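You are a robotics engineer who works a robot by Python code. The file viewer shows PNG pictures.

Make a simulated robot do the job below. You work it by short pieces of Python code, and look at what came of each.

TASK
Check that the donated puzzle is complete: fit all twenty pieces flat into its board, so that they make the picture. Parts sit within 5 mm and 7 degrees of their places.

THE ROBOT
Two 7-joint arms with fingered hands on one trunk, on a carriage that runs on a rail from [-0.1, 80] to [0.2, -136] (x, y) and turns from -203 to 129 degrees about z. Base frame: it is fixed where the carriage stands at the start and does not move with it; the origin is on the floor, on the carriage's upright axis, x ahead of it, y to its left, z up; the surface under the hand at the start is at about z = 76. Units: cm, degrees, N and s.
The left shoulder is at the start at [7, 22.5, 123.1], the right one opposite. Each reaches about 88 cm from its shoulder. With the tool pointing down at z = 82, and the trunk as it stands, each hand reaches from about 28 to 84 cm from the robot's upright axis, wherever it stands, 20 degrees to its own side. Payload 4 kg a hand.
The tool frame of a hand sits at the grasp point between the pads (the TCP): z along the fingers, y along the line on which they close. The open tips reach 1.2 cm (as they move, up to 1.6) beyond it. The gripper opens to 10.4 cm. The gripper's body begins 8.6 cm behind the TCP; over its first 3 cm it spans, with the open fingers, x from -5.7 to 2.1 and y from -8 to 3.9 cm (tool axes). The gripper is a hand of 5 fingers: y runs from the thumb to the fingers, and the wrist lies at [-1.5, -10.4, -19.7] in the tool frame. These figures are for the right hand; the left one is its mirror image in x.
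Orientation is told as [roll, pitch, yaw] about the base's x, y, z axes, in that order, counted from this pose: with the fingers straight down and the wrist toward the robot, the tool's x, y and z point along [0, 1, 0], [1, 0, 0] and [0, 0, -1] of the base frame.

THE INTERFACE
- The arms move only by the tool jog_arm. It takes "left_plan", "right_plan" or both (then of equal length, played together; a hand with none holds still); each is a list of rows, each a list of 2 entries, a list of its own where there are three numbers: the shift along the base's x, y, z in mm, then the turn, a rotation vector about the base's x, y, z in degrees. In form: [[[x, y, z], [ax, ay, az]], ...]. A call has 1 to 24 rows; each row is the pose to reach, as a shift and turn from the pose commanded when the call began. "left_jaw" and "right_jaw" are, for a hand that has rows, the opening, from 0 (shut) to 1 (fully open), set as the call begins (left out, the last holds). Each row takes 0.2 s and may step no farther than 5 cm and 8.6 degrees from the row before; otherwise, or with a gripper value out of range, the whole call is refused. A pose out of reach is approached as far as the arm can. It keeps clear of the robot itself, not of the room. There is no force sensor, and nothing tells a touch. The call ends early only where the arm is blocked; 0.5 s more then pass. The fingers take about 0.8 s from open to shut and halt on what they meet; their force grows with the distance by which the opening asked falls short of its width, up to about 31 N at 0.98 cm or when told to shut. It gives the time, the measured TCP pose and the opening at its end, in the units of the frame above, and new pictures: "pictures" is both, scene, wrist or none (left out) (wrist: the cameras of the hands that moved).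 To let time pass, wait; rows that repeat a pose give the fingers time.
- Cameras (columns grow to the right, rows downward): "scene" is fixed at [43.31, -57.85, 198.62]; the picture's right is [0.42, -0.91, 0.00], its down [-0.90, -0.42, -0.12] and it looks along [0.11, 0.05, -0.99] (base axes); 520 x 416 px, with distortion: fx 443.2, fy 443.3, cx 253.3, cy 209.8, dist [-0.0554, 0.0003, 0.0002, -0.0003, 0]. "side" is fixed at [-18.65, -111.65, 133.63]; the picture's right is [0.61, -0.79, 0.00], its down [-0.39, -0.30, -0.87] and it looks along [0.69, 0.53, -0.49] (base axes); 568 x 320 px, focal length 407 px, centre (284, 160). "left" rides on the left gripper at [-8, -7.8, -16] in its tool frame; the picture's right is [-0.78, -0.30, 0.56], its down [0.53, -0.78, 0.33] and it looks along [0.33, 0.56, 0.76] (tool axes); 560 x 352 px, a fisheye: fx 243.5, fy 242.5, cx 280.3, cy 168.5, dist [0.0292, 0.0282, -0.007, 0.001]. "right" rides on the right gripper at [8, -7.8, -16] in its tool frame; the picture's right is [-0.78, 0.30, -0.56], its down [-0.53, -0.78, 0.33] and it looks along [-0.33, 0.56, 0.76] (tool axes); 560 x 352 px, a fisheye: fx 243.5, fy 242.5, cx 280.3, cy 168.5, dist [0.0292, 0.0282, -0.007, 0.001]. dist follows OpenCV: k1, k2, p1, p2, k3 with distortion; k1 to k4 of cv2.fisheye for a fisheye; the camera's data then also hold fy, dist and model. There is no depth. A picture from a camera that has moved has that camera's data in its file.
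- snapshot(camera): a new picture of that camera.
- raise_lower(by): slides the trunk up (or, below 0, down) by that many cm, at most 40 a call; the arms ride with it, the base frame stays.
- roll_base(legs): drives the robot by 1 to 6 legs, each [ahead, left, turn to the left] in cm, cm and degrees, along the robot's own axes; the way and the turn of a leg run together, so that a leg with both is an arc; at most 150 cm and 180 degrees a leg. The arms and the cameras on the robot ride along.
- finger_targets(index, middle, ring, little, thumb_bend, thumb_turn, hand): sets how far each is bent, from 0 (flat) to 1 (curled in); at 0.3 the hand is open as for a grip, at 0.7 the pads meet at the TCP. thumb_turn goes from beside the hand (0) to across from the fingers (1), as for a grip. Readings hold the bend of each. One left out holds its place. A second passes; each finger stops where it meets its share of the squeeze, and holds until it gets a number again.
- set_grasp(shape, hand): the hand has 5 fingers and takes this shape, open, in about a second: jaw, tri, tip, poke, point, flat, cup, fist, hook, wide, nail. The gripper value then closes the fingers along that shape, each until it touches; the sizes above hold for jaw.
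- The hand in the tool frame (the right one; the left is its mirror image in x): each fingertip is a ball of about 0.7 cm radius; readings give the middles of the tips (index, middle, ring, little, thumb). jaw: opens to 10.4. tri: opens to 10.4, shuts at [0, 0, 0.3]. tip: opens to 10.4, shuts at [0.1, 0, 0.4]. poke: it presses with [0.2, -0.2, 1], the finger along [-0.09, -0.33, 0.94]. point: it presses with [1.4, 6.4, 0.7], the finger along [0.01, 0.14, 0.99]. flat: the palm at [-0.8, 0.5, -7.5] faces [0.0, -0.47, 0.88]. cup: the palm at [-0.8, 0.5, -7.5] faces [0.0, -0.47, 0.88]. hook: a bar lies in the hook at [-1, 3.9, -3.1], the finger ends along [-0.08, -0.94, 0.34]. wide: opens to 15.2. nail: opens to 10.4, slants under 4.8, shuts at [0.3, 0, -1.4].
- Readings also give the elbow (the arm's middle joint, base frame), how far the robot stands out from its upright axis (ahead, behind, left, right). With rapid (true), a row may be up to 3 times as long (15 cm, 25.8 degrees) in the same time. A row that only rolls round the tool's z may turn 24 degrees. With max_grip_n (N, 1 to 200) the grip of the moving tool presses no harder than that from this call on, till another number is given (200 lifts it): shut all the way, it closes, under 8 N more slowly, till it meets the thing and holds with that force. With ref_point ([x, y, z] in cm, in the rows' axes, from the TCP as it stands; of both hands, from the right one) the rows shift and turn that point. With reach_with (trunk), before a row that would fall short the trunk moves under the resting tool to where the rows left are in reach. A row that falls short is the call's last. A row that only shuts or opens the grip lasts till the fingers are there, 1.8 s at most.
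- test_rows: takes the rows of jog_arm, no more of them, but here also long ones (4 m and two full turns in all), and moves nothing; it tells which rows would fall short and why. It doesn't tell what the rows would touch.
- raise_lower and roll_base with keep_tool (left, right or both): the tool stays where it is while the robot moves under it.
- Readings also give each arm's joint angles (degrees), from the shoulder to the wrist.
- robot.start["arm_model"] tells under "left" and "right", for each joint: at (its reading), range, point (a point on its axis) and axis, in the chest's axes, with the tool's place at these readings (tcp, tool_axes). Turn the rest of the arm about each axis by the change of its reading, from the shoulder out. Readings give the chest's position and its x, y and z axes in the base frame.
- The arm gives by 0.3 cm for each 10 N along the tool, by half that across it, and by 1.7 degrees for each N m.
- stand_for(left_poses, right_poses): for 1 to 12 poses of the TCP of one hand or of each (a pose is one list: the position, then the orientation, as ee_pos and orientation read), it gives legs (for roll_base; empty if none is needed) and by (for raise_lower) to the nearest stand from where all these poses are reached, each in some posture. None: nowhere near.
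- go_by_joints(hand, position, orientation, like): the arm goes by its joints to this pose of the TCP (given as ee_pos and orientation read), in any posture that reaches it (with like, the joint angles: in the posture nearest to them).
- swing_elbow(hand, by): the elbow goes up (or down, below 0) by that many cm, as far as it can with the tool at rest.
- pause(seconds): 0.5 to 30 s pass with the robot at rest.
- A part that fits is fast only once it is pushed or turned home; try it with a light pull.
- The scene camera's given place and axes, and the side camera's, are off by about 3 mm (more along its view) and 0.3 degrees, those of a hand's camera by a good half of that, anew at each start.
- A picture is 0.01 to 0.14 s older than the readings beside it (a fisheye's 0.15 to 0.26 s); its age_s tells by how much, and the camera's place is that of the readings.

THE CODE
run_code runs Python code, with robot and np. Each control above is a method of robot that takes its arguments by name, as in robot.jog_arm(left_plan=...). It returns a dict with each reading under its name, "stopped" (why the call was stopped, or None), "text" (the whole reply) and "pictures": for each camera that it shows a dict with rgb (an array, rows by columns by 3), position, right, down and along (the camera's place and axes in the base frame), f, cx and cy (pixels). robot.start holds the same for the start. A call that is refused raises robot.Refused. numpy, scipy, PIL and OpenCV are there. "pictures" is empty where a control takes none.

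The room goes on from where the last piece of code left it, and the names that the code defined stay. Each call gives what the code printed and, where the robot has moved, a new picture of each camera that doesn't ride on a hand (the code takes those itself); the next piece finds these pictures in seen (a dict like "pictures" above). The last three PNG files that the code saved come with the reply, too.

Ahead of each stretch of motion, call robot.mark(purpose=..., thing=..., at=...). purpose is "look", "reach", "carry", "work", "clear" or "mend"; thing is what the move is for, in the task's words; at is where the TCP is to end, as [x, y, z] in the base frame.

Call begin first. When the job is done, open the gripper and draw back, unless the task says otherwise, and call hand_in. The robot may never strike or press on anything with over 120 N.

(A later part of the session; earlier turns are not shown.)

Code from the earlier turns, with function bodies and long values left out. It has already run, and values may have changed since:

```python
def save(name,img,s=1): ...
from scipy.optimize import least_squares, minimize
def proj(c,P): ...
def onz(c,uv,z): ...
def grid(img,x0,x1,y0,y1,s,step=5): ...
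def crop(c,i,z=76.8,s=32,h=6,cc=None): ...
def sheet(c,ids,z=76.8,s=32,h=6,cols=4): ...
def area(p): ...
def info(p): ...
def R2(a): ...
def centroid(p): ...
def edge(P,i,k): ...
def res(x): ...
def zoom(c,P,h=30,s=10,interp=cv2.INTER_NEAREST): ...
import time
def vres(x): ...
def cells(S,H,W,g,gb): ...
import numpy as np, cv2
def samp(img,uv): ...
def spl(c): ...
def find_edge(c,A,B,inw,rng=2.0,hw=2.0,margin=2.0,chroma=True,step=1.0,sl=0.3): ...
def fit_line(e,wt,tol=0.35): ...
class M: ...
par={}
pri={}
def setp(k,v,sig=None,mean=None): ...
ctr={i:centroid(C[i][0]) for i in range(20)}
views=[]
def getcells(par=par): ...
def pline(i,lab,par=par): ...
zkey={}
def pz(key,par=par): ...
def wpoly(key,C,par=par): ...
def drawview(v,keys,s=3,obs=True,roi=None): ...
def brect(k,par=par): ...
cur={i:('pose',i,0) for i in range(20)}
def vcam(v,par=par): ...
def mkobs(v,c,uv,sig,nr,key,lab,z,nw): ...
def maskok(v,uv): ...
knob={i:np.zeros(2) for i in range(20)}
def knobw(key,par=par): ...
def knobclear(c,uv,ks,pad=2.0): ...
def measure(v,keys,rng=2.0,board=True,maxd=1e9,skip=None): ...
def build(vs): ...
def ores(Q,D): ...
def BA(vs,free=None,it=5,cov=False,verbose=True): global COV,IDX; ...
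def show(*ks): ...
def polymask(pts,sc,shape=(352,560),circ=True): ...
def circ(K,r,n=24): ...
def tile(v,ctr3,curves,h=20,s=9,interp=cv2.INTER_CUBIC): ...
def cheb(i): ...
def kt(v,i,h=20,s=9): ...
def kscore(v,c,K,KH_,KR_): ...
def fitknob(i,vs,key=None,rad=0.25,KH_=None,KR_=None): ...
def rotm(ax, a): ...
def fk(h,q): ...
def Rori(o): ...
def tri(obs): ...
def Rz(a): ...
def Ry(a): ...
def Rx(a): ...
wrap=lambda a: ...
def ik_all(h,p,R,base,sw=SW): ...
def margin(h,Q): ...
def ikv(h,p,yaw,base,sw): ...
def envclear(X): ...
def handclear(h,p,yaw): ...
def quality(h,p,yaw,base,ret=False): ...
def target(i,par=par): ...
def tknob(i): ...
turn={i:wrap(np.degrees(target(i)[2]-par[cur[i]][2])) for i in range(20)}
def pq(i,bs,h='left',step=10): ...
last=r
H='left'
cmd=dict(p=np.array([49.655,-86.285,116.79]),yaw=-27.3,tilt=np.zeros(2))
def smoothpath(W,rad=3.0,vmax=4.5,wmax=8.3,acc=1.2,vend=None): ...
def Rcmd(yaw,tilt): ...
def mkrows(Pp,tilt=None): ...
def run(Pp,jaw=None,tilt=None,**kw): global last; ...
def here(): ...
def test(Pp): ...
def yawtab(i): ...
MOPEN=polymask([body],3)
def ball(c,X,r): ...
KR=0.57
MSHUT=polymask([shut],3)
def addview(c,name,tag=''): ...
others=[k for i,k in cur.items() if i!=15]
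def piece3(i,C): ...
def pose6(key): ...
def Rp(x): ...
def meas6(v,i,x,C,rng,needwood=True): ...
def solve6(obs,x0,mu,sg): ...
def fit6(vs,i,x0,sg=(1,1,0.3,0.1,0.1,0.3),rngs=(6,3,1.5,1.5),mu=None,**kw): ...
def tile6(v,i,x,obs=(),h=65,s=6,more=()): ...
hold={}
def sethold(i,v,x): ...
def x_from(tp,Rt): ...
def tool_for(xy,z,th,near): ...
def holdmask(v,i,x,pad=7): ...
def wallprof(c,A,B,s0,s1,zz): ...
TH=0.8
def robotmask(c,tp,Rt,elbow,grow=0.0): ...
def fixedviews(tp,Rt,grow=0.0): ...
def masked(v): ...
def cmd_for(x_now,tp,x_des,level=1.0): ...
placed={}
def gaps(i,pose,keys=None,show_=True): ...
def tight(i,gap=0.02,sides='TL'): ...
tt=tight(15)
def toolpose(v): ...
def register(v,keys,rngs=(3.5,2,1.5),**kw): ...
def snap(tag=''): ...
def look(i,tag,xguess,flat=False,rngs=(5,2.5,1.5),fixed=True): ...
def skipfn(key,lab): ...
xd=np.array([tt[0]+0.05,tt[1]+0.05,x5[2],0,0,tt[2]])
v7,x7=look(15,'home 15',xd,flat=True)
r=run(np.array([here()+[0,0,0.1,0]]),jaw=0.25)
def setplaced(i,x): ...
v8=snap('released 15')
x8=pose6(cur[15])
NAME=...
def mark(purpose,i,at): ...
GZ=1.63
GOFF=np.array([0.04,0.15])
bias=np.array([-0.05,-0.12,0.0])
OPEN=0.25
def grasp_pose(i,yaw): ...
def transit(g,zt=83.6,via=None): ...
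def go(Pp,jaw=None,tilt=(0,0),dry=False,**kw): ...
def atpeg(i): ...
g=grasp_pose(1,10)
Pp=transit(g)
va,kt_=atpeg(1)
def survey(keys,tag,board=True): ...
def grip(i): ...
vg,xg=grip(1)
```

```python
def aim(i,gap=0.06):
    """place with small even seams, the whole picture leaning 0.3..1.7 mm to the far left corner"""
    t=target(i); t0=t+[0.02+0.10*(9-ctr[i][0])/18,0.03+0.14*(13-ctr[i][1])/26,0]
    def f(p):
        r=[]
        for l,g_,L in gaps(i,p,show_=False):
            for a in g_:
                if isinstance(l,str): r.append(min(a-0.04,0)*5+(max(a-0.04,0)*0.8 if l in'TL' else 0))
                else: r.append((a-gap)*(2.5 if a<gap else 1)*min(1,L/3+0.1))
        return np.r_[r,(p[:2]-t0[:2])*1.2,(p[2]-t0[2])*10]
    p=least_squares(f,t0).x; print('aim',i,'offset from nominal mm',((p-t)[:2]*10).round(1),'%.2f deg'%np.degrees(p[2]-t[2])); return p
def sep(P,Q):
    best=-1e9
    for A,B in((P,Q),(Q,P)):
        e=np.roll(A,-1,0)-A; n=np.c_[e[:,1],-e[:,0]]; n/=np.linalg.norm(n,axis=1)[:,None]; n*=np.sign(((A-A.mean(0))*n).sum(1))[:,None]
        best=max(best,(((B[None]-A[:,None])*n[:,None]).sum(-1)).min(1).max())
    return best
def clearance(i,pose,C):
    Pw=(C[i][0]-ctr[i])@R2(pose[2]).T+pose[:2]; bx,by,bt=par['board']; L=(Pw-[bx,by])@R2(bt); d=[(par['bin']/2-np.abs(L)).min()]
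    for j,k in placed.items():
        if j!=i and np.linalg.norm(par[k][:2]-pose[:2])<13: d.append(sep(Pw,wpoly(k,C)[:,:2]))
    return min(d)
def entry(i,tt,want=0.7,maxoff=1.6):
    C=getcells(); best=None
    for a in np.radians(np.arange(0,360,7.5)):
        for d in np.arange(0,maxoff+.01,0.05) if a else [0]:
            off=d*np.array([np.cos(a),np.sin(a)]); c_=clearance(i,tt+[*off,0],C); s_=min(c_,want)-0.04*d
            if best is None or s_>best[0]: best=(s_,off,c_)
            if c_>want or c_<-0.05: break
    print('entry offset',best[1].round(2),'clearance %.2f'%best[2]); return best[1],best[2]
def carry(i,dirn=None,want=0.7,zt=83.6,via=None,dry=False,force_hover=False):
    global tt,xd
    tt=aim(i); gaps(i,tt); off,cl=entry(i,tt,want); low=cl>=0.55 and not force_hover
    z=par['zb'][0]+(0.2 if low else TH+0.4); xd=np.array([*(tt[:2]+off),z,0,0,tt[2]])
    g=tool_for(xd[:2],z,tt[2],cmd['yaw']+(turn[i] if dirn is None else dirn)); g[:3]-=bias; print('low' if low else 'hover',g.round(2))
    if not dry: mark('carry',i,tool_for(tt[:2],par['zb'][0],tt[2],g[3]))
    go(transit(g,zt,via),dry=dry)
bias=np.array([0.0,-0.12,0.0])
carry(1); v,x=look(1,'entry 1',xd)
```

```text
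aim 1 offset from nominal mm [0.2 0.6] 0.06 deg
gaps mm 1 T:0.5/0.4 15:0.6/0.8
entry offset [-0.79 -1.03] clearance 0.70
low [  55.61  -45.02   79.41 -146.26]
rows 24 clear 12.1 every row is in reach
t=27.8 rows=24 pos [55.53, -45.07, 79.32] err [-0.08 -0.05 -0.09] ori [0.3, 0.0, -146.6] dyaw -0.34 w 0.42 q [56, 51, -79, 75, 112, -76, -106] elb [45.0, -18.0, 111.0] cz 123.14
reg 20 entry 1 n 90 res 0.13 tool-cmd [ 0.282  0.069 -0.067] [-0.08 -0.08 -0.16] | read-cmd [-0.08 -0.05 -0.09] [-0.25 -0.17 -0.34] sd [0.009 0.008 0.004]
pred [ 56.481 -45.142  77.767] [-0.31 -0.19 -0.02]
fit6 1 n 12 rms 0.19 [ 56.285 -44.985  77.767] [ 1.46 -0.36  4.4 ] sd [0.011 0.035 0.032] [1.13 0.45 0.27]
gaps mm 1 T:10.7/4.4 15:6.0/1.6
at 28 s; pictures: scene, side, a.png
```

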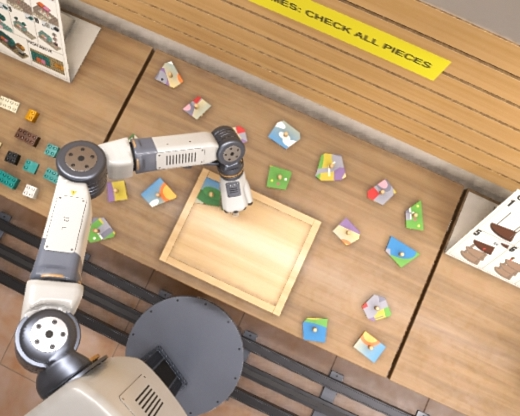

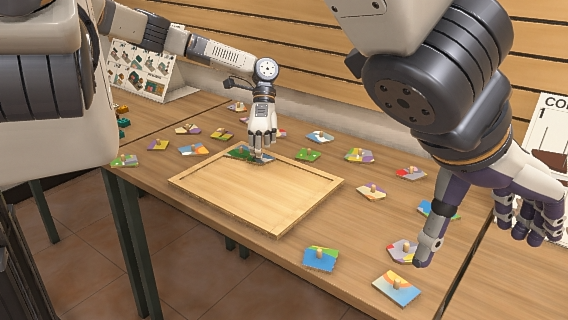

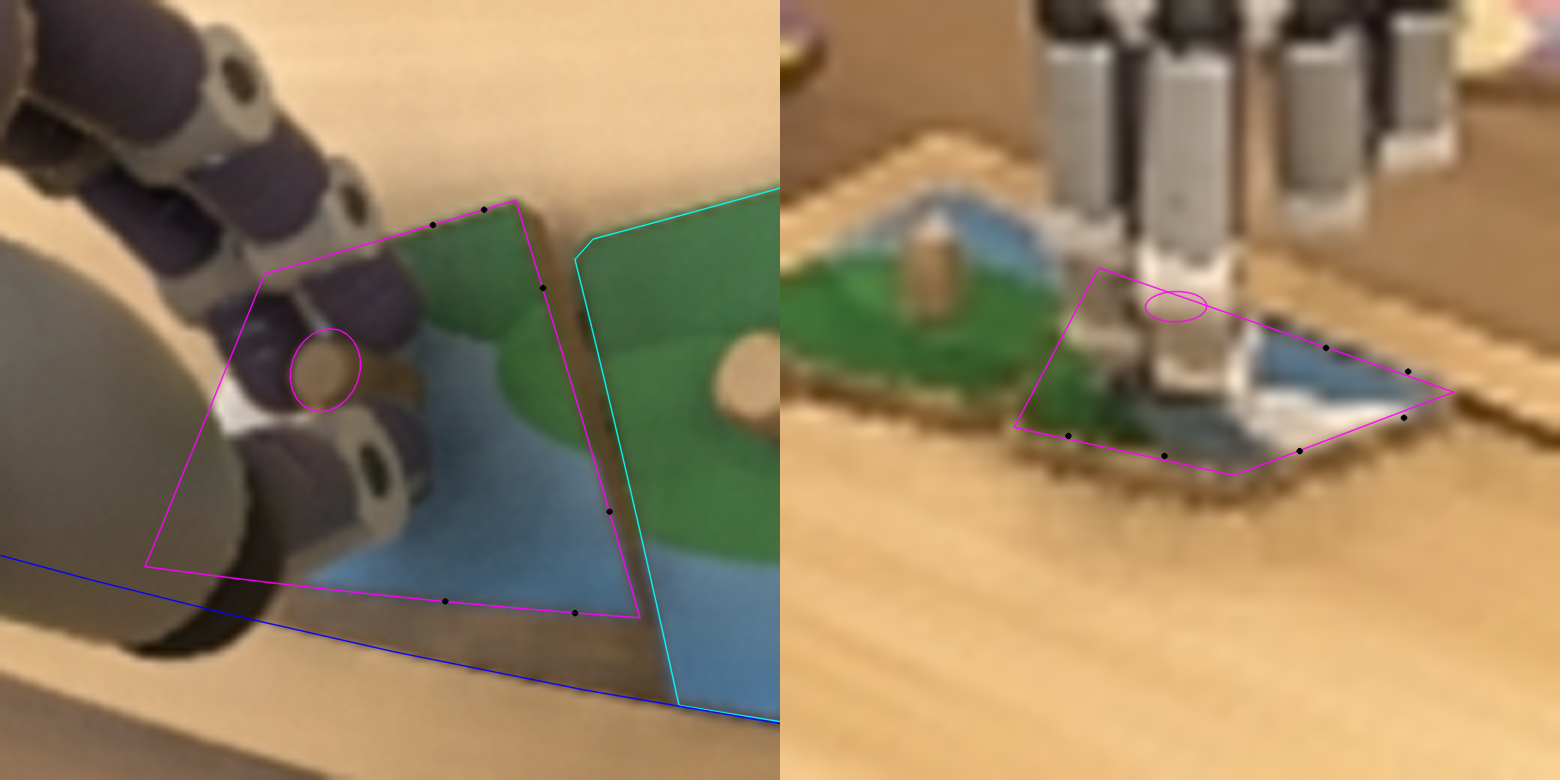

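```python
def refit():
    BA(views,cov=True,it=3); print('zt %.3f zr %.3f zb %.3f g %.3f'%(par['zt'][0],par['zr'][0],par['zb'][0],par['g'][0]),'HW',par['HW'].round(3),'bin',par['bin'].round(3),'cam',par[('cam','left')].round(4))
def relook(i,v,x,flat=False,fixed=True,sz=0.1):
    keys=[k for j,k in cur.items() if j!=i]; register(v,keys,rngs=(1.5,),skip=skipfn); vh=dict(v,mask=MSHUT); xp=x_from(v['tp'],v['Rt']); fv=fixedviews(v['tp'],v['Rt'])
    if flat: x,o=fit6([vh],i,x,sg=(1,1,0.06,0.015,0.015,0.3),rngs=(2,1.5),mu=np.r_[xp[:2],par['zb'][0],0,0,xp[5]])
    else: x,o=fit6([vh]+(fv if fixed else []),i,x,sg=(1,1,sz,0.04,0.04,0.3),rngs=(2,1.5),mu=xp)
    gaps(i,x[[0,1,5]]); return x
refit()
for w in views:
    if w['obs'] and 'tcp' in w: print(w['id'],w['tag'],(toolpose(w)[0]-w['cmd'][:3]).round(2),(w['tcp']-w['cmd'][:3]).round(2))
vg['obs']=vg['obs_keep']; register(vg,[k for j,k in cur.items() if j!=1],rngs=(1.5,),skip=skipfn); xg,_=fit6([dict(vg,mask=MSHUT)],1,xg,sg=(1,1,0.05,0.02,0.02,0.3),mu=pose6(cur[1]),rngs=(1.5,)); sethold(1,vg,xg); vg['obs']=[]
x=relook(1,v,x); relook(1,v,x,fixed=False); sethold(1,v,x)
```

```text
N 1352 robust chi 0.51 le14:56/0.05px le15:66/0.07px le16:48/0.07px si17:8/0.13px sc18:8/0.13px le20:90/0.10px
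zt 76.741 zr 77.523 zb 77.745 g 0.050 HW [23.965 31.981] bin [24.121 32.138] cam [ 0.0109 -0.0607 -0.4563 -0.0001 -0.0034 -0.0013]
5 above 15 [ 0.02 -0.05 -0.01] [ 0.04 -0.05 -0.1 ]
6 around 15 [-0.07 -0.17  0.09] [-0.03 -0.13  0.1 ]
9 grip 15 c [-0.11 -0.14 -0.  ] [-0.22 -0.08  0.05]
11 hover 15 b [-0.06 -0.06  0.1 ] [ 0.05 -0.07  0.04]
12 down 15 [-0.08 -0.18  0.04] [-0.07 -0.16  0.09]
14 home 15 [-0.11 -0.19 -0.  ] [-0.2  -0.19  0.07]
15 released 15 [-0.08 -0.17 -0.11] [-0.18 -0.16 -0.03]
16 around 1 [ 0.01 -0.2   0.02] [-0.02 -0.05 -0.02]
20 entry 1 [ 0.02 -0.12 -0.06] [-0.08 -0.05 -0.09]
reg 19 grip 1 n 34 res 0.07 tool-cmd [ 0.027 -0.118 -0.065] [-0.01 -0.12 -0.22] | read-cmd [-0.05 -0.21 -0.13] [ 0.05 -0.3  -0.3 ] sd [0.015 0.017 0.008]
fit6 1 n 4 rms 0.00 [ 70.331 -12.641  76.741] [  0.01  -0.02 156.24] sd [0.033 0.029 0.05 ] [1.11 1.08 0.46]
peg foot in tool [ 0.043 -0.267  1.482]
reg 20 entry 1 n 90 res 0.11 tool-cmd [ 0.02  -0.114 -0.056] [-0.09 -0.1  -0.16] | read-cmd [-0.08 -0.05 -0.09] [-0.25 -0.17 -0.34] sd [0.008 0.007 0.004]
fit6 1 n 12 rms 0.19 [ 56.119 -44.97   77.862] [ 1.45 -0.22  4.34] sd [0.01  0.033 0.032] [1.07 0.45 0.26]
gaps mm 1 T:10.7/4.4 15:6.2/1.5
reg 20 entry 1 n 90 res 0.11 tool-cmd [ 0.02  -0.114 -0.056] [-0.09 -0.1  -0.16] | read-cmd [-0.08 -0.05 -0.09] [-0.25 -0.17 -0.34] sd [0.008 0.007 0.004]
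fit6 1 n 6 rms 0.03 [ 56.113 -44.999  77.853] [ 0.49 -0.74  4.31] sd [0.012 0.037 0.076] [1.59 0.99 0.29]
gaps mm 1 T:10.7/4.5 15:6.5/1.8
peg foot in tool [-0.166 -0.165  1.494]
at 28 s; pictures: none, as the robot has not moved
```

```python
GZ=1.58; GOFF=np.array([-0.1,-0.03]); bias=np.array([-0.02,-0.13,0.0])
def slide(i,v,x,dz=0.02,level=None,off=(0,0),rows=None,tag='home'):
    global tt
    tt=aim(i); xd=np.array([tt[0]+off[0],tt[1]+off[1],par['zb'][0]+dz,0,0,tt[2]])
    if level is None: level=0.7 if np.degrees(np.hypot(x[3],x[4]))>1.6 else 0
    g,tl=cmd_for(x,v['tp'],xd,level=level); print('step',(g-here()).round(2),'tilt',tl.round(1))
    n=rows or (2 if np.linalg.norm((g-here())[:3])<0.6 else 3); h0=here(); s={1:[1],2:[.6,1],3:[.35,.8,1]}[n]
    sethold(i,v,x); run(np.array([h0+(g-h0)*a for a in s]),tilt=tl)
    return look(i,'%s %d'%(tag,i),xd,flat=True)
v,x=slide(1,v,x)
```

```text
aim 1 offset from nominal mm [0.2 0.8] 0.00 deg
step [ 0.69  0.72 -0.1  -4.32] tilt [0.  0.1]
peg foot in tool [-0.166 -0.165  1.494]
t=28.9 rows=3 pos [56.27, -44.35, 79.26] err [-0.03 -0.05 -0.06] ori [0.0, -0.1, -150.8] dyaw -0.22 w 0.4 q [57, 50, -79, 72, 111, -80, -111] elb [46.0, -19.0, 111.0] cz 123.14
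reg 21 home 1 n 88 res 0.15 tool-cmd [-0.041 -0.146 -0.058] [-0.1   0.01 -0.17] | read-cmd [-0.03 -0.05 -0.06] [-0.07 -0.02 -0.22] sd [0.008 0.008 0.004]
pred [ 56.754 -44.32   77.762] [ 1.45 -0.12  0.01]
fit6 1 n 4 rms 0.01 [ 56.759 -44.325  77.745] [ 0.02  0.01 -0.12] sd [0.017 0.164 0.06 ] [0.83 0.85 0.38]
gaps mm 1 T:1.0/1.2 15:0.8/0.9
at 29 s; pictures: scene, side, a.png
```

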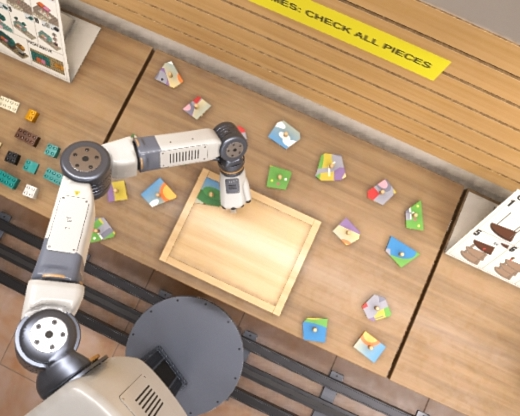

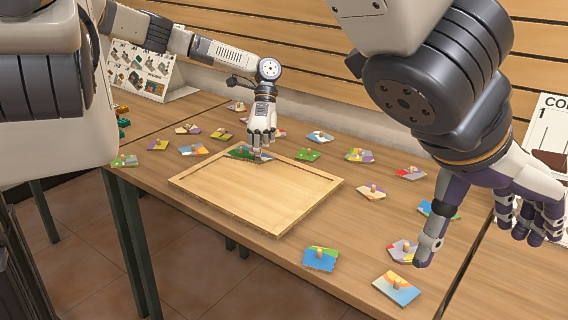

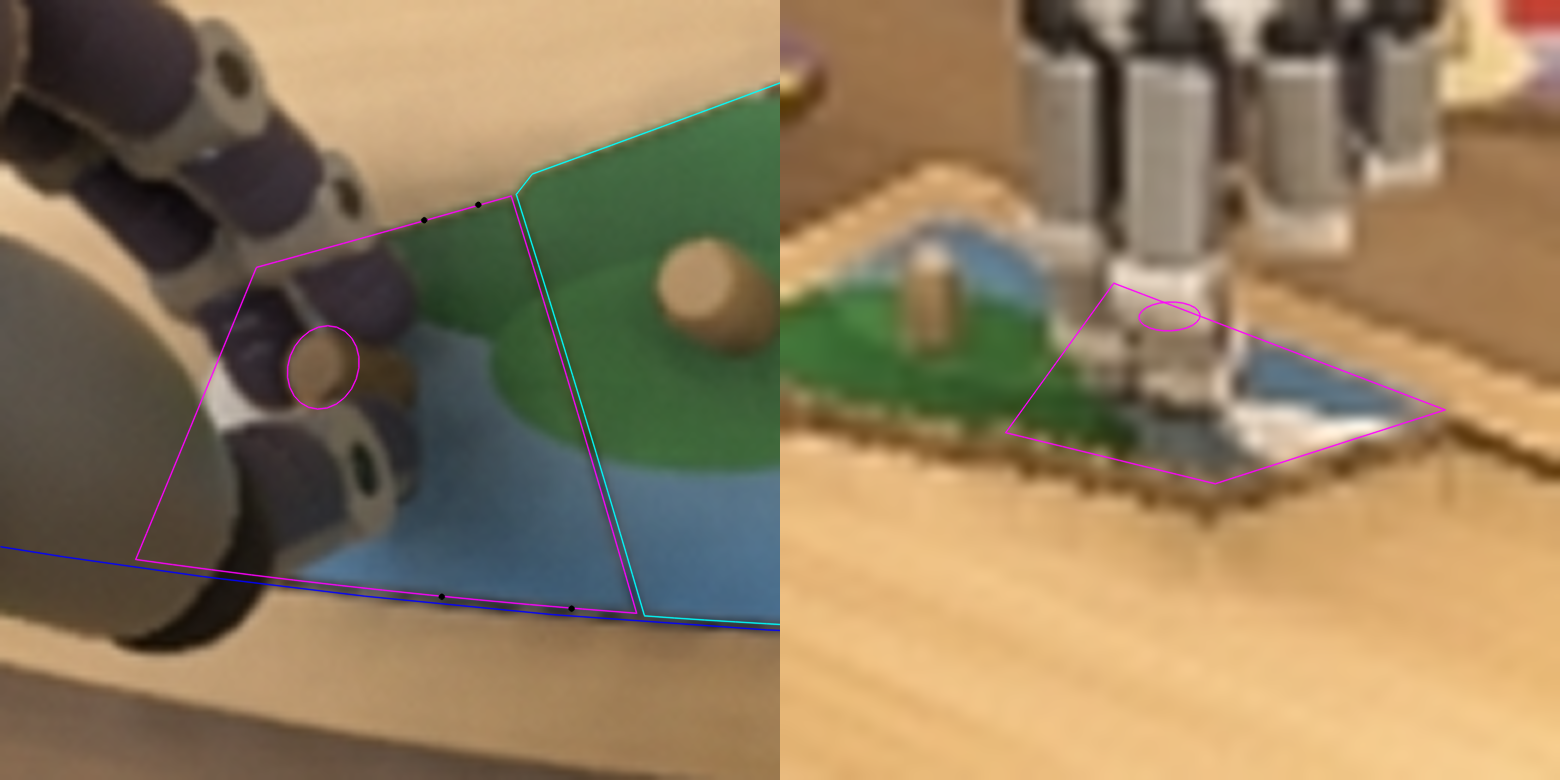

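```python
def release(i,x,dz=0.0,jaw=0.2):
    mark('clear',i,cmd['p']+[0,0,dz])
    r=run(np.array([here()+[0,0,dz,0]]),jaw=jaw,max_grip_n=20); print(np.array(r['left_fingertips'])[[0,1,4]].tolist())
    setplaced(i,x); pri[cur[i]]=(pri[cur[i]][0],np.array([.08,.08,.015])); time.sleep(0.3)
    v=snap('released %d'%i); v['mask']=MREL; register(v,[k for j,k in cur.items() if j!=i],rngs=(4,2,1.5),skip=skipfn)
    for rng in(2.5,1.5): measure(v,list(cur.values()),rng=rng,skip=skipfn); BA([v],free=lambda k:k in(('view',v['id']),cur[i]),verbose=False)
    print('shift on release mm',((par[cur[i]][:2]-x[:2])*10).round(1),'%.2f deg'%np.degrees(par[cur[i]][2]-x[5])); gaps(i,par[cur[i]]); C=getcells()
    save('b.png',np.hstack([tile6(v,i,pose6(cur[i]),[dict(o,v=v['id']) for o in v['obs']],65,6,more=[(wpoly(placed[j],C),(0,255,255)) for j in C[i][1] if j in placed]+[(brect('bin'),(0,0,255))]),tile(v,knobw(cur[i]),[],65,6)])); return v
MREL=MOPEN|MSHUT; v8['mask']=MREL; measure(v8,[k for j,k in cur.items() if j!=1]+[('pose',1,0)],rng=1.5)
vr=release(1,x); print(yawtab(4))
```

```text
t=30.2 rows=1 pos [56.28, -44.31, 79.26] err [-0.02 -0.01 -0.06] ori [-0.1, 0.0, -150.8] dyaw -0.22 w 2.16 q [57, 50, -79, 72, 111, -80, -110] elb [46.0, -19.0, 111.0] cz 123.13
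[[-0.91, 1.7, 0.4], [0.93, 1.78, 0.41], [-0.05, -1.84, 0.35]]
reg 22 released 1 n 90 res 0.12 tool-cmd [-0.032 -0.102 -0.074] [ 0.08 -0.01 -0.14] | read-cmd [-0.02 -0.01 -0.06] [ 0.07 -0.06 -0.22] sd [0.007 0.007 0.004]
shift on release mm [0.3 0.2] 0.28 deg
gaps mm 1 T:1.0/0.8 15:0.8/0.6
-60:8 -50:13 -40:20 -30:22 -20:25 -10:29 0:34 10:35 20:31 30:25 40:16
at 30 s; pictures: scene, side, b.png
```

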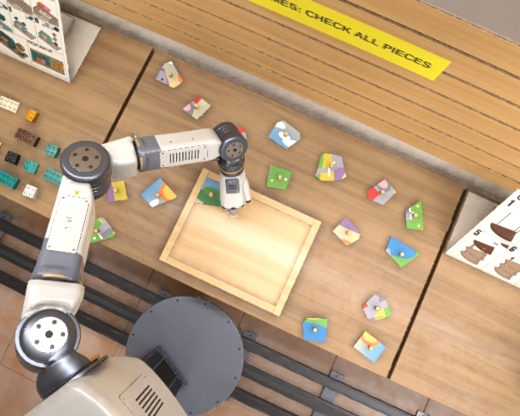

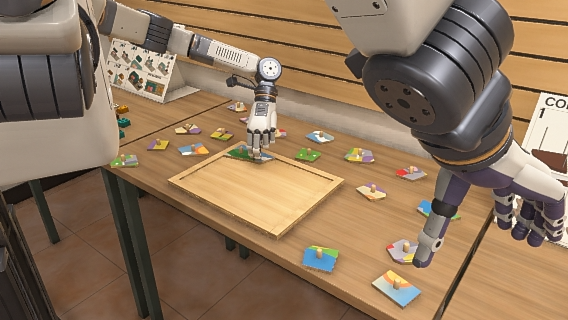

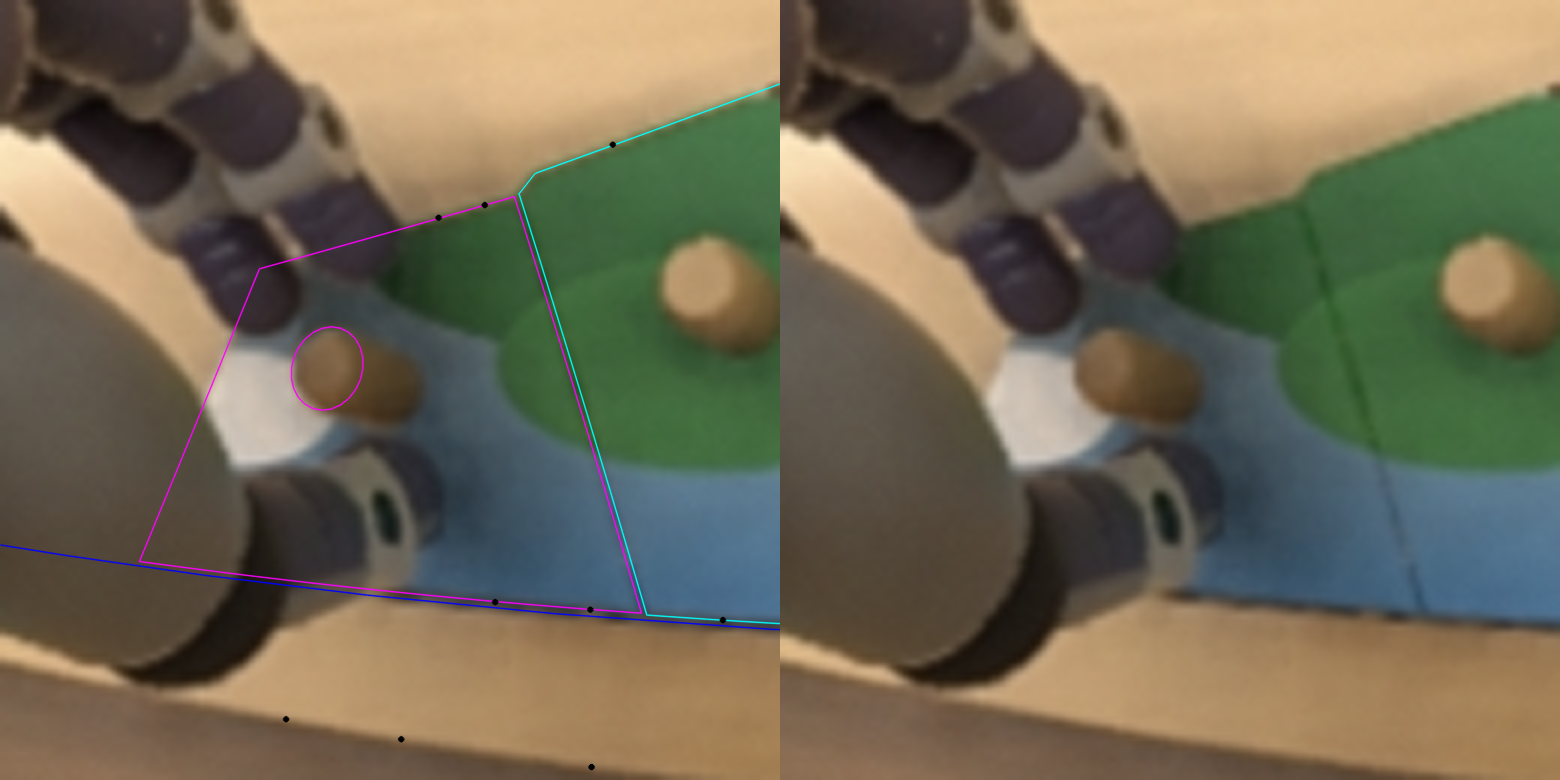

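```python
def seam(v,i,j,segs=((0.05,0.35),(0.35,0.65),(0.65,0.95))):
    c=vcam(v); C=getcells(); Pw=wpoly(cur[i],C); k=C[i][1].index(j); A,B=Pw[k],Pw[(k+1)%len(Pw)]; nw=np.r_[R2(par[cur[i]][2])@pline(i,j)[0],0]; t=np.arange(-0.4,0.481,0.02); out=[]
    for s0,s1 in segs:
        X=(A+(B-A)*np.linspace(s0,s1,25)[:,None])[:,None]+t[None,:,None]*nw; I=samp(spl(c),proj(c,X)).mean(0)
        e=np.abs(t-0.04)>0.27; bg=np.stack([np.polyval(np.polyfit(t[e],I[e,k_],1),t) for k_ in range(3)],-1); d=(bg-I)[~e]; ch=(bg.mean(0)-[55,40,22]).argmax()
        w=d[:,ch].sum()*0.02/(bg.mean(0)[ch]-[55,40,22][ch]); out.append((round(w*10,2),round(float((d[:,ch]*t[~e]).sum()/d[:,ch].sum()*10),2),bg.mean(0).round().astype(int).tolist(),d.sum(0).round().tolist()))
    return out
for s_ in seam(vr,1,15): print(s_)
def reach(i,yaw,zt=83.6,via=None,prev=None):
    g=grasp_pose(i,yaw); mark('reach',i,g); go(transit(g,zt,via),jaw=OPEN)
    v,k=atpeg(i)
    if prev is not None: survey([cur[prev]],'after %d'%prev); refit(); gaps(prev,par[cur[prev]])
    return v,k
OPEN=0.24
va,kt_=reach(4,0,prev=1)
```

```text
(np.float64(0.26), 0.56, [59, 96, 56], [101.0, 72.0, 112.0])
(np.float64(0.24), 0.52, [65, 102, 64], [85.0, 73.0, 164.0])
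(np.float64(0.09), 0.44, [76, 105, 122], [-3.0, 69.0, 45.0])
rows 23 clear 3.3 every row is in reach
t=35.4 rows=23 pos [79.82, -50.5, 78.34] err [ 0.1  -0.18  0.02] ori [-0.1, -0.3, 0.0] dyaw 0.00 w 2.46 q [62, 34, -83, 53, 40, -48, 68] elb [48.0, -29.0, 110.0] cz 123.22
reg 23 around 4 n 44 res 0.21 tool-cmd [ 0.079 -0.221 -0.11 ] [-0.01 -0.16  0.01] | read-cmd [ 0.1  -0.18  0.02] [-0.1 -0.3 -0. ] sd [0.014 0.02  0.011]
peg shift [-0.05 -0.08] peg foot in tool [-0.088 -0.185  1.469] tips [[-0.9, 1.92, 0.39], [0.91, 1.98, 0.35], [0.01, -2.03, 0.29]]
board moved? [0.007 0.016] -0.022 deg sd [0.0101 0.0105 0.0008]
N 1586 robust chi 0.53 sc18:8/0.14px le20:90/0.09px le21:88/0.09px le22:94/0.08px le23:44/0.08px si24:6/0.21px sc25:6/0.13px
zt 76.772 zr 77.553 zb 77.767 g 0.046 HW [23.898 31.911] bin [24.1   32.165] cam [-0.0017 -0.0609 -0.4405 -0.0005 -0.0032 -0.0012]
gaps mm 1 T:0.9/0.9 15:0.7/0.5
at 35 s; pictures: scene, side, a.png
```

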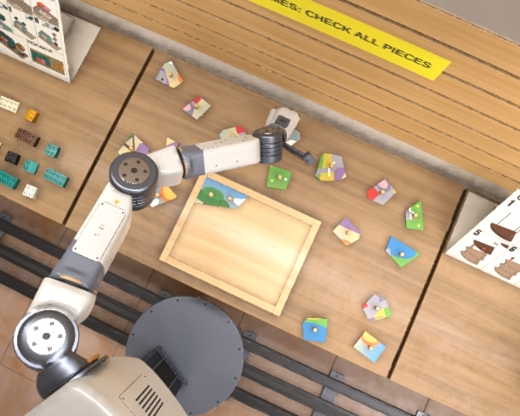

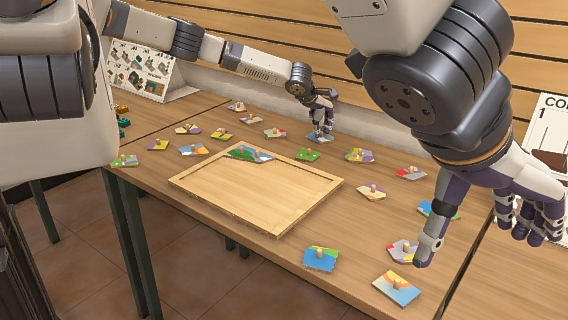

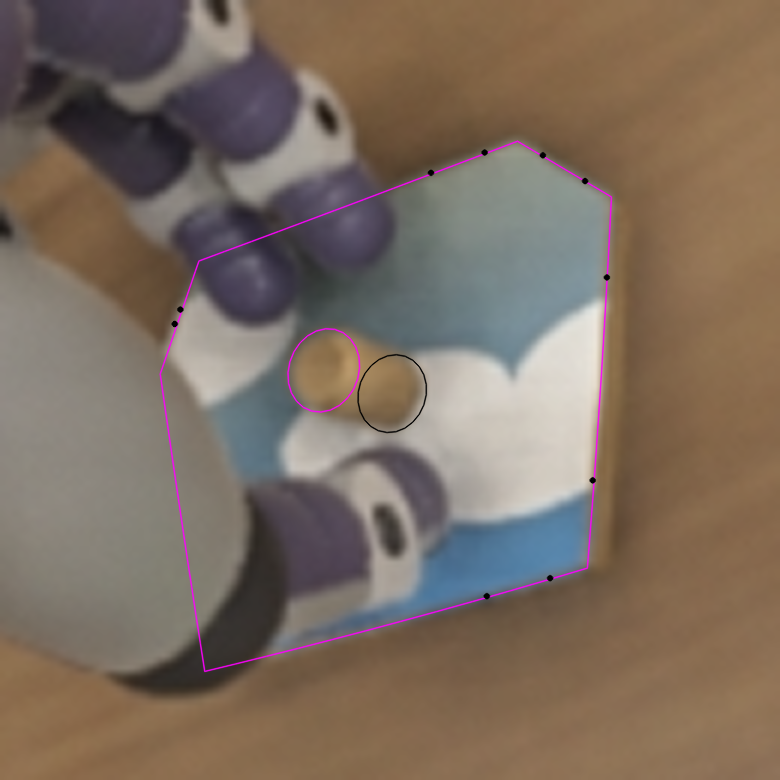

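```python
def grip(i,force=8):
    r=run(np.array([here()]),jaw=0.0,max_grip_n=force); print(np.array(r['left_fingertips'])[[0,1,4]].tolist()); time.sleep(1.6)
    v=snap('grip %d'%i); x0=pose6(cur[i]); v['mask']=holdmask(v,i,x0); register(v,[k for j,k in cur.items() if j!=i],rngs=(6,3,1.5),skip=skipfn)
    vh=dict(v,mask=MSHUT); x,o=fit6([vh],i,x0,sg=(1,1,0.05,0.02,0.02,0.3)); print('moved by',(x-x0)[:3].round(2),np.degrees(x-x0)[3:].round(1)); sethold(i,v,x); v['obs']=[]
    save('b.png',tile6(vh,i,x,o,65,6)); 
    assert r['left_gripper_width']<0.9 and len(o)>=4
    return v,x
vg,xg=grip(4); carry(4,dry=True)
```

```text
t=36.7 rows=1 pos [79.83, -50.49, 78.39] err [ 0.11 -0.17  0.07] ori [-0.1, -0.3, 0.0] dyaw 0.00 w 0.41 q [62, 34, -83, 53, 40, -48, 67] elb [48.0, -28.0, 110.0] cz 123.22
[[-0.86, 1.09, 0.42], [0.76, 0.84, 0.37], [0.01, -0.84, 0.35]]
reg 26 grip 4 n 34 res 0.09 tool-cmd [ 0.08  -0.177  0.01 ] [-0.03 -0.24  0.01] | read-cmd [ 0.11 -0.17  0.07] [-0.1 -0.3 -0. ] sd [0.014 0.021 0.012]
fit6 4 n 8 rms 0.03 [ 79.895 -50.285  76.762] [ -0.    -0.05 169.97] sd [0.015 0.013 0.044] [0.63 0.43 0.25]
moved by [ 0.25 -0.01 -0.01] [-0.  -0.1 -0.1]
peg foot in tool [-0.115  0.049  1.569]
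aim 4 offset from nominal mm [0.4 1. ] 0.01 deg
gaps mm 4 1:0.6/0.6 T:0.6/0.6
entry offset [-0.74 -0.43] clearance 0.70
low [  55.39  -51.26   79.54 -169.94]
rows 26 clear 3.3 every row is in reach
at 37 s; pictures: scene, side, b.png
```

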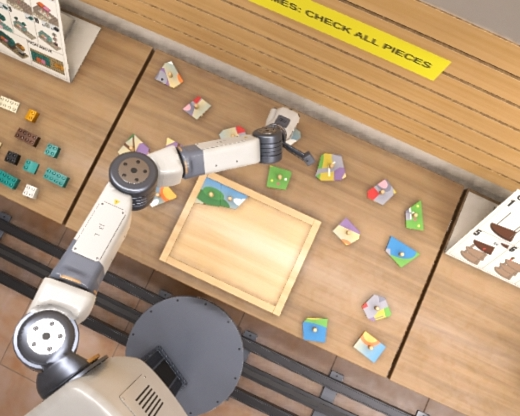

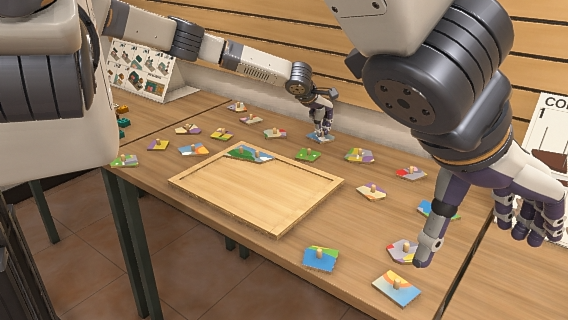

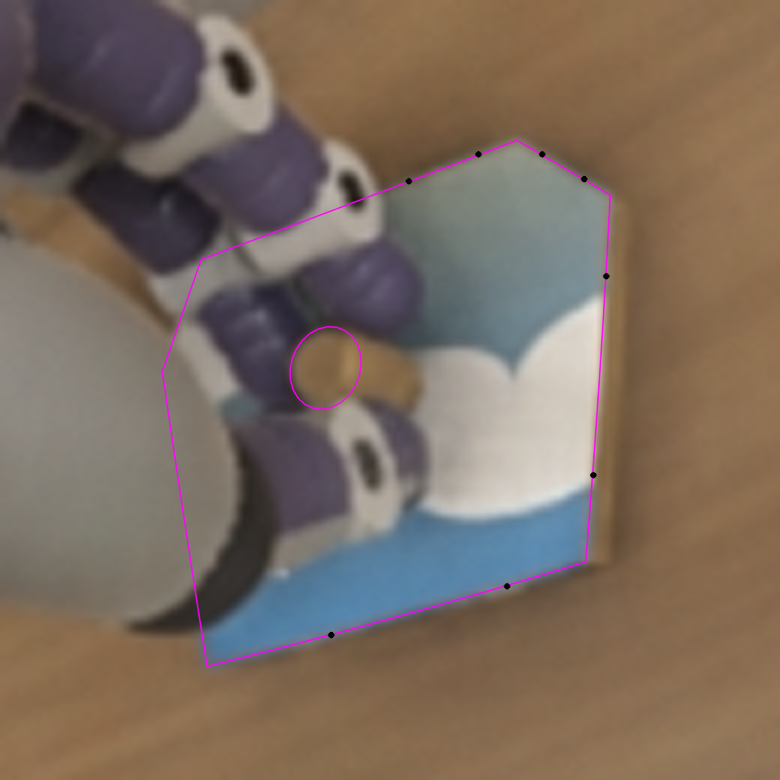

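```python
def transit(g,zt=83.6,via=None):
    h0=here(); W=[h0,[h0[0],h0[1],zt,h0[3]]]+([] if via is None else list(via))+[[g[0],g[1],zt,g[3]],g]
    for wm,acc in((8.3,1.2),(8.5,1.4),(9.3,1.4),(10,1.4),(11,1.4)):
        Pp=smoothpath(W,wmax=wm,acc=acc)
        if len(Pp)<=24: break
    return Pp
def go(Pp,jaw=None,tilt=(0,0),dry=False,**kw):
    cl=handclear(H,Pp[:,:3],Pp[:,3]).min(); rows,_=mkrows(Pp,tilt)
    t=robot.test_rows(**{H+'_plan':rows})['text']; st=np.abs(np.diff(np.r_[cmd['yaw'],Pp[:,3]])).max(); print('rows',len(Pp),'clear %.1f'%cl,'max turn %.1f'%st,t.split('\nleft fingertips')[0])
    if dry: return
    assert t.startswith('every row is in reach') and cl>0.5
    if st>8.55: kw['rapid']=True
    return run(Pp,jaw=jaw,tilt=tilt,**kw)
def look(i,tag,xguess,flat=False,rngs=(5,2.5,1.5),fixed=True):
    v=snap(tag); v['mask']=holdmask(v,i,xguess); keys=[k for j,k in cur.items() if j!=i]; register(v,keys,rngs=rngs,skip=skipfn)
    vh=dict(v); vh['mask']=MSHUT; xp=x_from(v['tp'],v['Rt']); print('pred',xp[:3].round(3),np.degrees(xp[3:]).round(2))
    fv=fixedviews(v['tp'],v['Rt'])
    if flat: x,o=fit6([vh],i,xp,sg=(.04,.04,0.04,0.012,0.012,0.01),rngs=(2.5,1.5))
    else:
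        x,o=fit6([vh],i,xp,sg=(1,1,0.06,0.03,0.03,0.3),rngs=(6,4,2,1.5))
        if fixed: x,o=fit6([vh]+fv,i,x,sg=(1,1,0.08,0.04,0.04,0.3),rngs=(1.5,1.5),mu=xp)
    gaps(i,x[[0,1,5]]); C=getcells(); nb=[(wpoly(placed[j],C),(0,255,255)) for j in C[i][1] if j in placed]+[(brect('bin'),(0,0,255))]
    save('a.png',np.hstack([tile6(vh,i,x,o,65,6,more=nb),tile6(fv[0],i,x,o,26,15) if not flat else tile(v,x[:3]+Rp(x)@np.r_[knob[i],0],[],65,6)]))
    return v,x
carry(4,want=0.8); v,x=look(4,'entry 4',xd)
```

```text
aim 4 offset from nominal mm [0.4 1. ] 0.01 deg
gaps mm 4 1:0.6/0.6 T:0.6/0.6
entry offset [-0.75 -0.58] clearance 0.81
low [  55.37  -51.41   79.54 -169.94]
rows 23 clear 3.3 max turn 9.0 every row is in reach
t=41.7 rows=23 pos [55.58, -51.55, 79.48] err [ 0.21 -0.14 -0.06] ori [0.1, -0.1, -170.2] dyaw -0.26 w 0.21 q [62, 36, -82, 63, 107, -89, -120] elb [48.0, -27.0, 110.0] cz 122.96
reg 27 entry 4 n 72 res 0.10 tool-cmd [ 0.181 -0.183  0.135] [-0.05 -0.04 -0.28] | read-cmd [ 0.21 -0.14 -0.06] [-0.12  0.08 -0.26] sd [0.009 0.01  0.005]
pred [ 55.499 -51.818  78.102] [-0.05 -0.23 -0.25]
fit6 4 n 8 rms 0.02 [ 55.257 -51.879  78.098] [ 0.32 -1.55 -5.73] sd [0.019 0.017 0.054] [0.75 0.47 0.33]
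fit6 4 n 16 rms 0.13 [ 55.221 -51.896  77.983] [ 1.33 -1.07 -6.14] sd [0.012 0.016 0.019] [0.49 0.34 0.25]
gaps mm 4 1:7.1/12.6 T:6.3/13.0
at 42 s; pictures: scene, side, a.png
```

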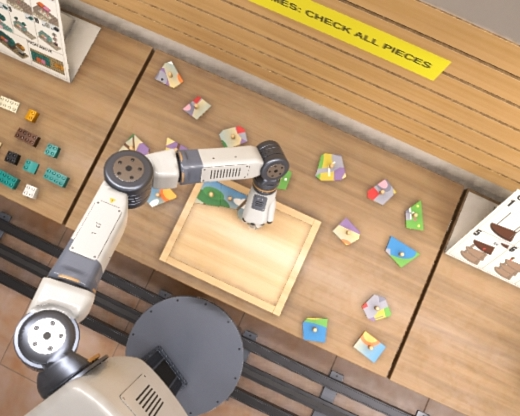

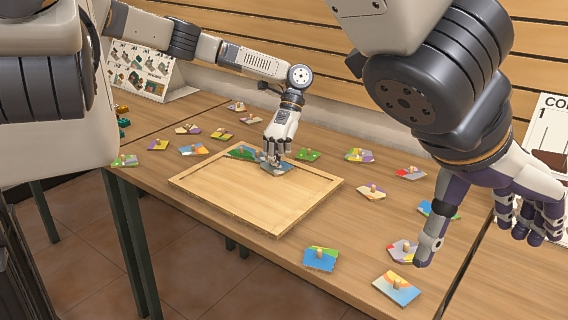

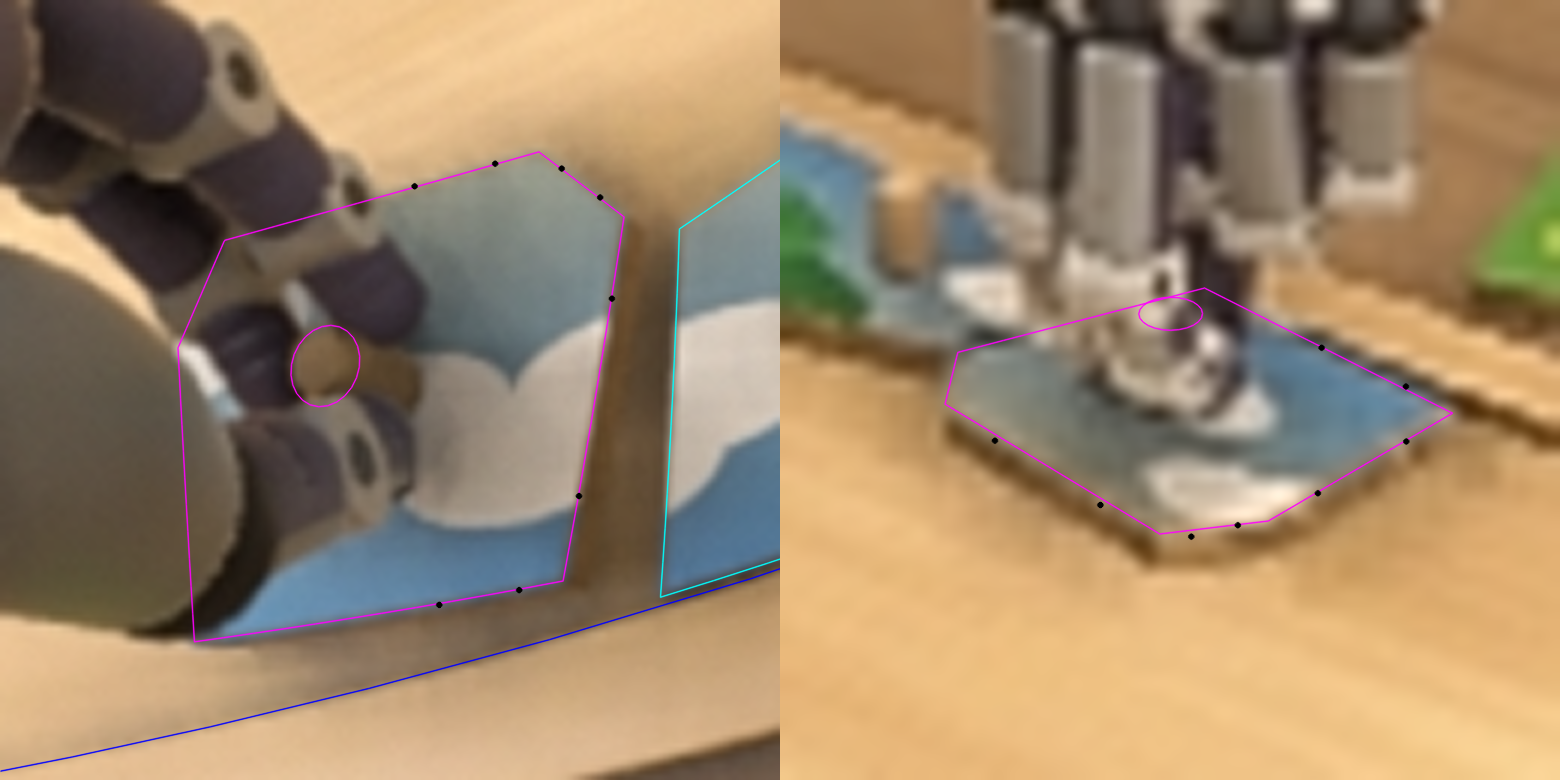

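```python
refit(); x=relook(4,v,x)
def over(i,x,amt=0.04):
    t=aim(i); d=t[:2]-x[:2]; return d/np.linalg.norm(d)*amt
v,x=slide(4,v,x,off=over(4,x))
```

```text
N 1658 robust chi 0.53 le20:90/0.09px le21:88/0.10px le22:94/0.08px le23:44/0.08px si24:6/0.23px sc25:6/0.11px le27:72/0.07px
zt 76.768 zr 77.553 zb 77.770 g 0.046 HW [23.894 31.91 ] bin [24.093 32.134] cam [-0.0067 -0.0507 -0.4606 -0.0009 -0.0029 -0.0012]
reg 27 entry 4 n 72 res 0.07 tool-cmd [ 0.153 -0.18   0.118] [-0.05 -0.05 -0.28] | read-cmd [ 0.21 -0.14 -0.06] [-0.12  0.08 -0.26] sd [0.009 0.01  0.005]
fit6 4 n 16 rms 0.13 [ 55.208 -51.893  77.977] [ 1.38 -1.05 -6.13] sd [0.013 0.016 0.019] [0.5  0.34 0.25]
gaps mm 4 1:7.3/12.5 T:6.3/13.0
aim 4 offset from nominal mm [0.4 1. ] -0.03 deg
aim 4 offset from nominal mm [0.4 1. ] -0.03 deg
step [ 0.84  0.8  -0.2   6.11] tilt [-1.1  0.6]
peg foot in tool [-0.077  0.289  1.669]
t=42.8 rows=3 pos [56.29, -50.69, 79.23] err [ 0.07 -0.08 -0.11] ori [1.0, -1.0, -163.8] dyaw 0.02 w 0.32 q [60, 38, -80, 63, 109, -87, -118] elb [47.0, -26.0, 109.0] cz 122.96
reg 28 home 4 n 76 res 0.11 tool-cmd [-0.014 -0.161 -0.095] [-0.16  0.04  0.08] | read-cmd [ 0.07 -0.08 -0.11] [-0.17  0.1   0.03] sd [0.008 0.009 0.005]
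pred [ 55.9   -51.139  77.578] [ 0.31 -0.22  0.34]
fit6 4 n 6 rms 0.10 [ 55.912 -51.096  77.607] [0.42 0.95 0.16] sd [0.013 0.015 0.035] [0.63 0.46 0.39]
gaps mm 4 1:0.5/0.1 T:1.9/1.7
at 43 s; pictures: scene, side, a.png
```

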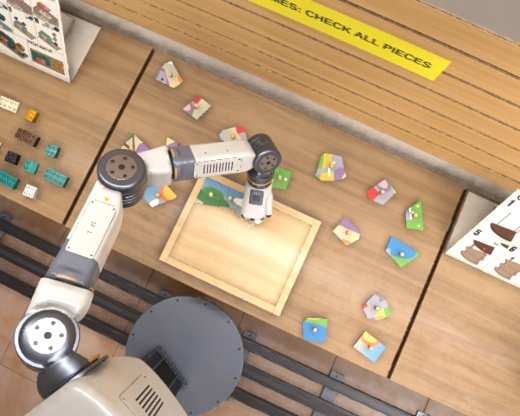

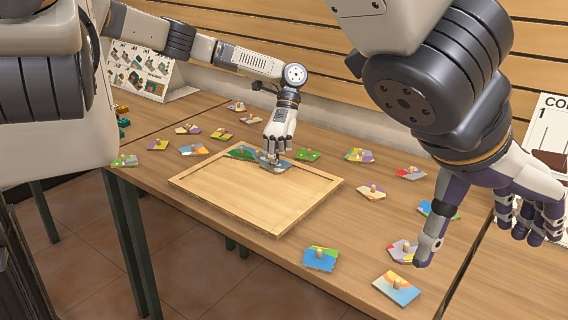

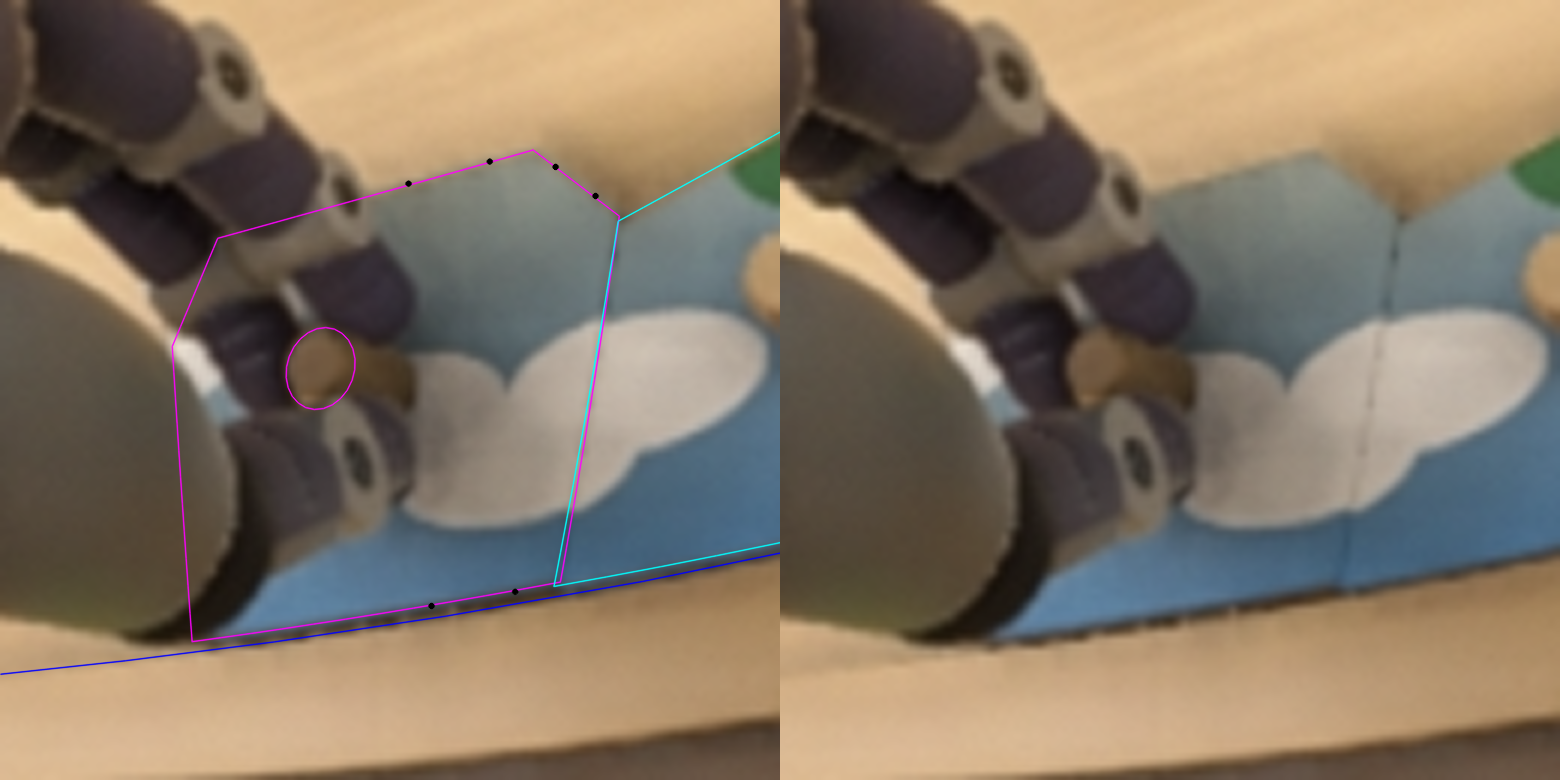

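```python
def flatfit(i,v):
    vh=dict(v,mask=MSHUT); xp=x_from(v['tp'],v['Rt']); zb=par['zb'][0]; sg=(.04,.04,0.04,0.012,0.012,0.01)
    if xp[2]<zb+0.03:
        o=vcam(v)['position']; xp[:3]+=(o-xp[:3])*(zb-xp[2])/(o[2]-xp[2]); xp[3:5]=0; sg=(.08,.08,0.01,0.004,0.004,0.02)
    return fit6([vh],i,xp,sg=sg,rngs=(2.5,1.5))
def look(i,tag,xguess,flat=False,rngs=(5,2.5,1.5),fixed=True):
    v=snap(tag); v['mask']=holdmask(v,i,xguess); keys=[k for j,k in cur.items() if j!=i]; register(v,keys,rngs=rngs,skip=skipfn)
    vh=dict(v); vh['mask']=MSHUT; xp=x_from(v['tp'],v['Rt']); print('pred',xp[:3].round(3),np.degrees(xp[3:]).round(2))
    if flat: x,o=flatfit(i,v)
    else:
        fv=fixedviews(v['tp'],v['Rt']); x,o=fit6([vh],i,xp,sg=(1,1,0.06,0.03,0.03,0.3),rngs=(7,4,2,1.5))
        if fixed: x,o=fit6([vh]+fv,i,x,sg=(1,1,0.08,0.04,0.04,0.3),rngs=(1.5,1.5),mu=xp)
    gaps(i,x[[0,1,5]]); C=getcells(); nb=[(wpoly(placed[j],C),(0,255,255)) for j in C[i][1] if j in placed]+[(brect('bin'),(0,0,255))]
    save('a.png',np.hstack([tile6(vh,i,x,o,65,6,more=nb),tile6(fv[0],i,x,o,26,15) if not flat else tile(v,x[:3]+Rp(x)@np.r_[knob[i],0],[],65,6)]))
    return v,x
x,o=flatfit(4,v); G=gaps(4,x[[0,1,5]])
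if max(g_.mean() for l,g_,L in G)<0.13: vr=release(4,x)
print(yawtab(14))
```

```text
fit6 4 n 6 rms 0.05 [ 55.948 -51.058  77.769] [-0.02 -0.03  0.05] sd [0.013 0.014 0.01 ] [0.23 0.2  0.45]
gaps mm 4 1:-0.1/-0.3 T:1.5/1.5
-90:37 -80:38 -70:36 -60:33 -50:30 -40:27 -30:24 -20:22 -10:20 0:19 10:18 20:18 30:18 40:19 50:21 60:17 70:14 80:11 90:7 100:1
at 43 s; pictures: none, as the robot has not moved
```

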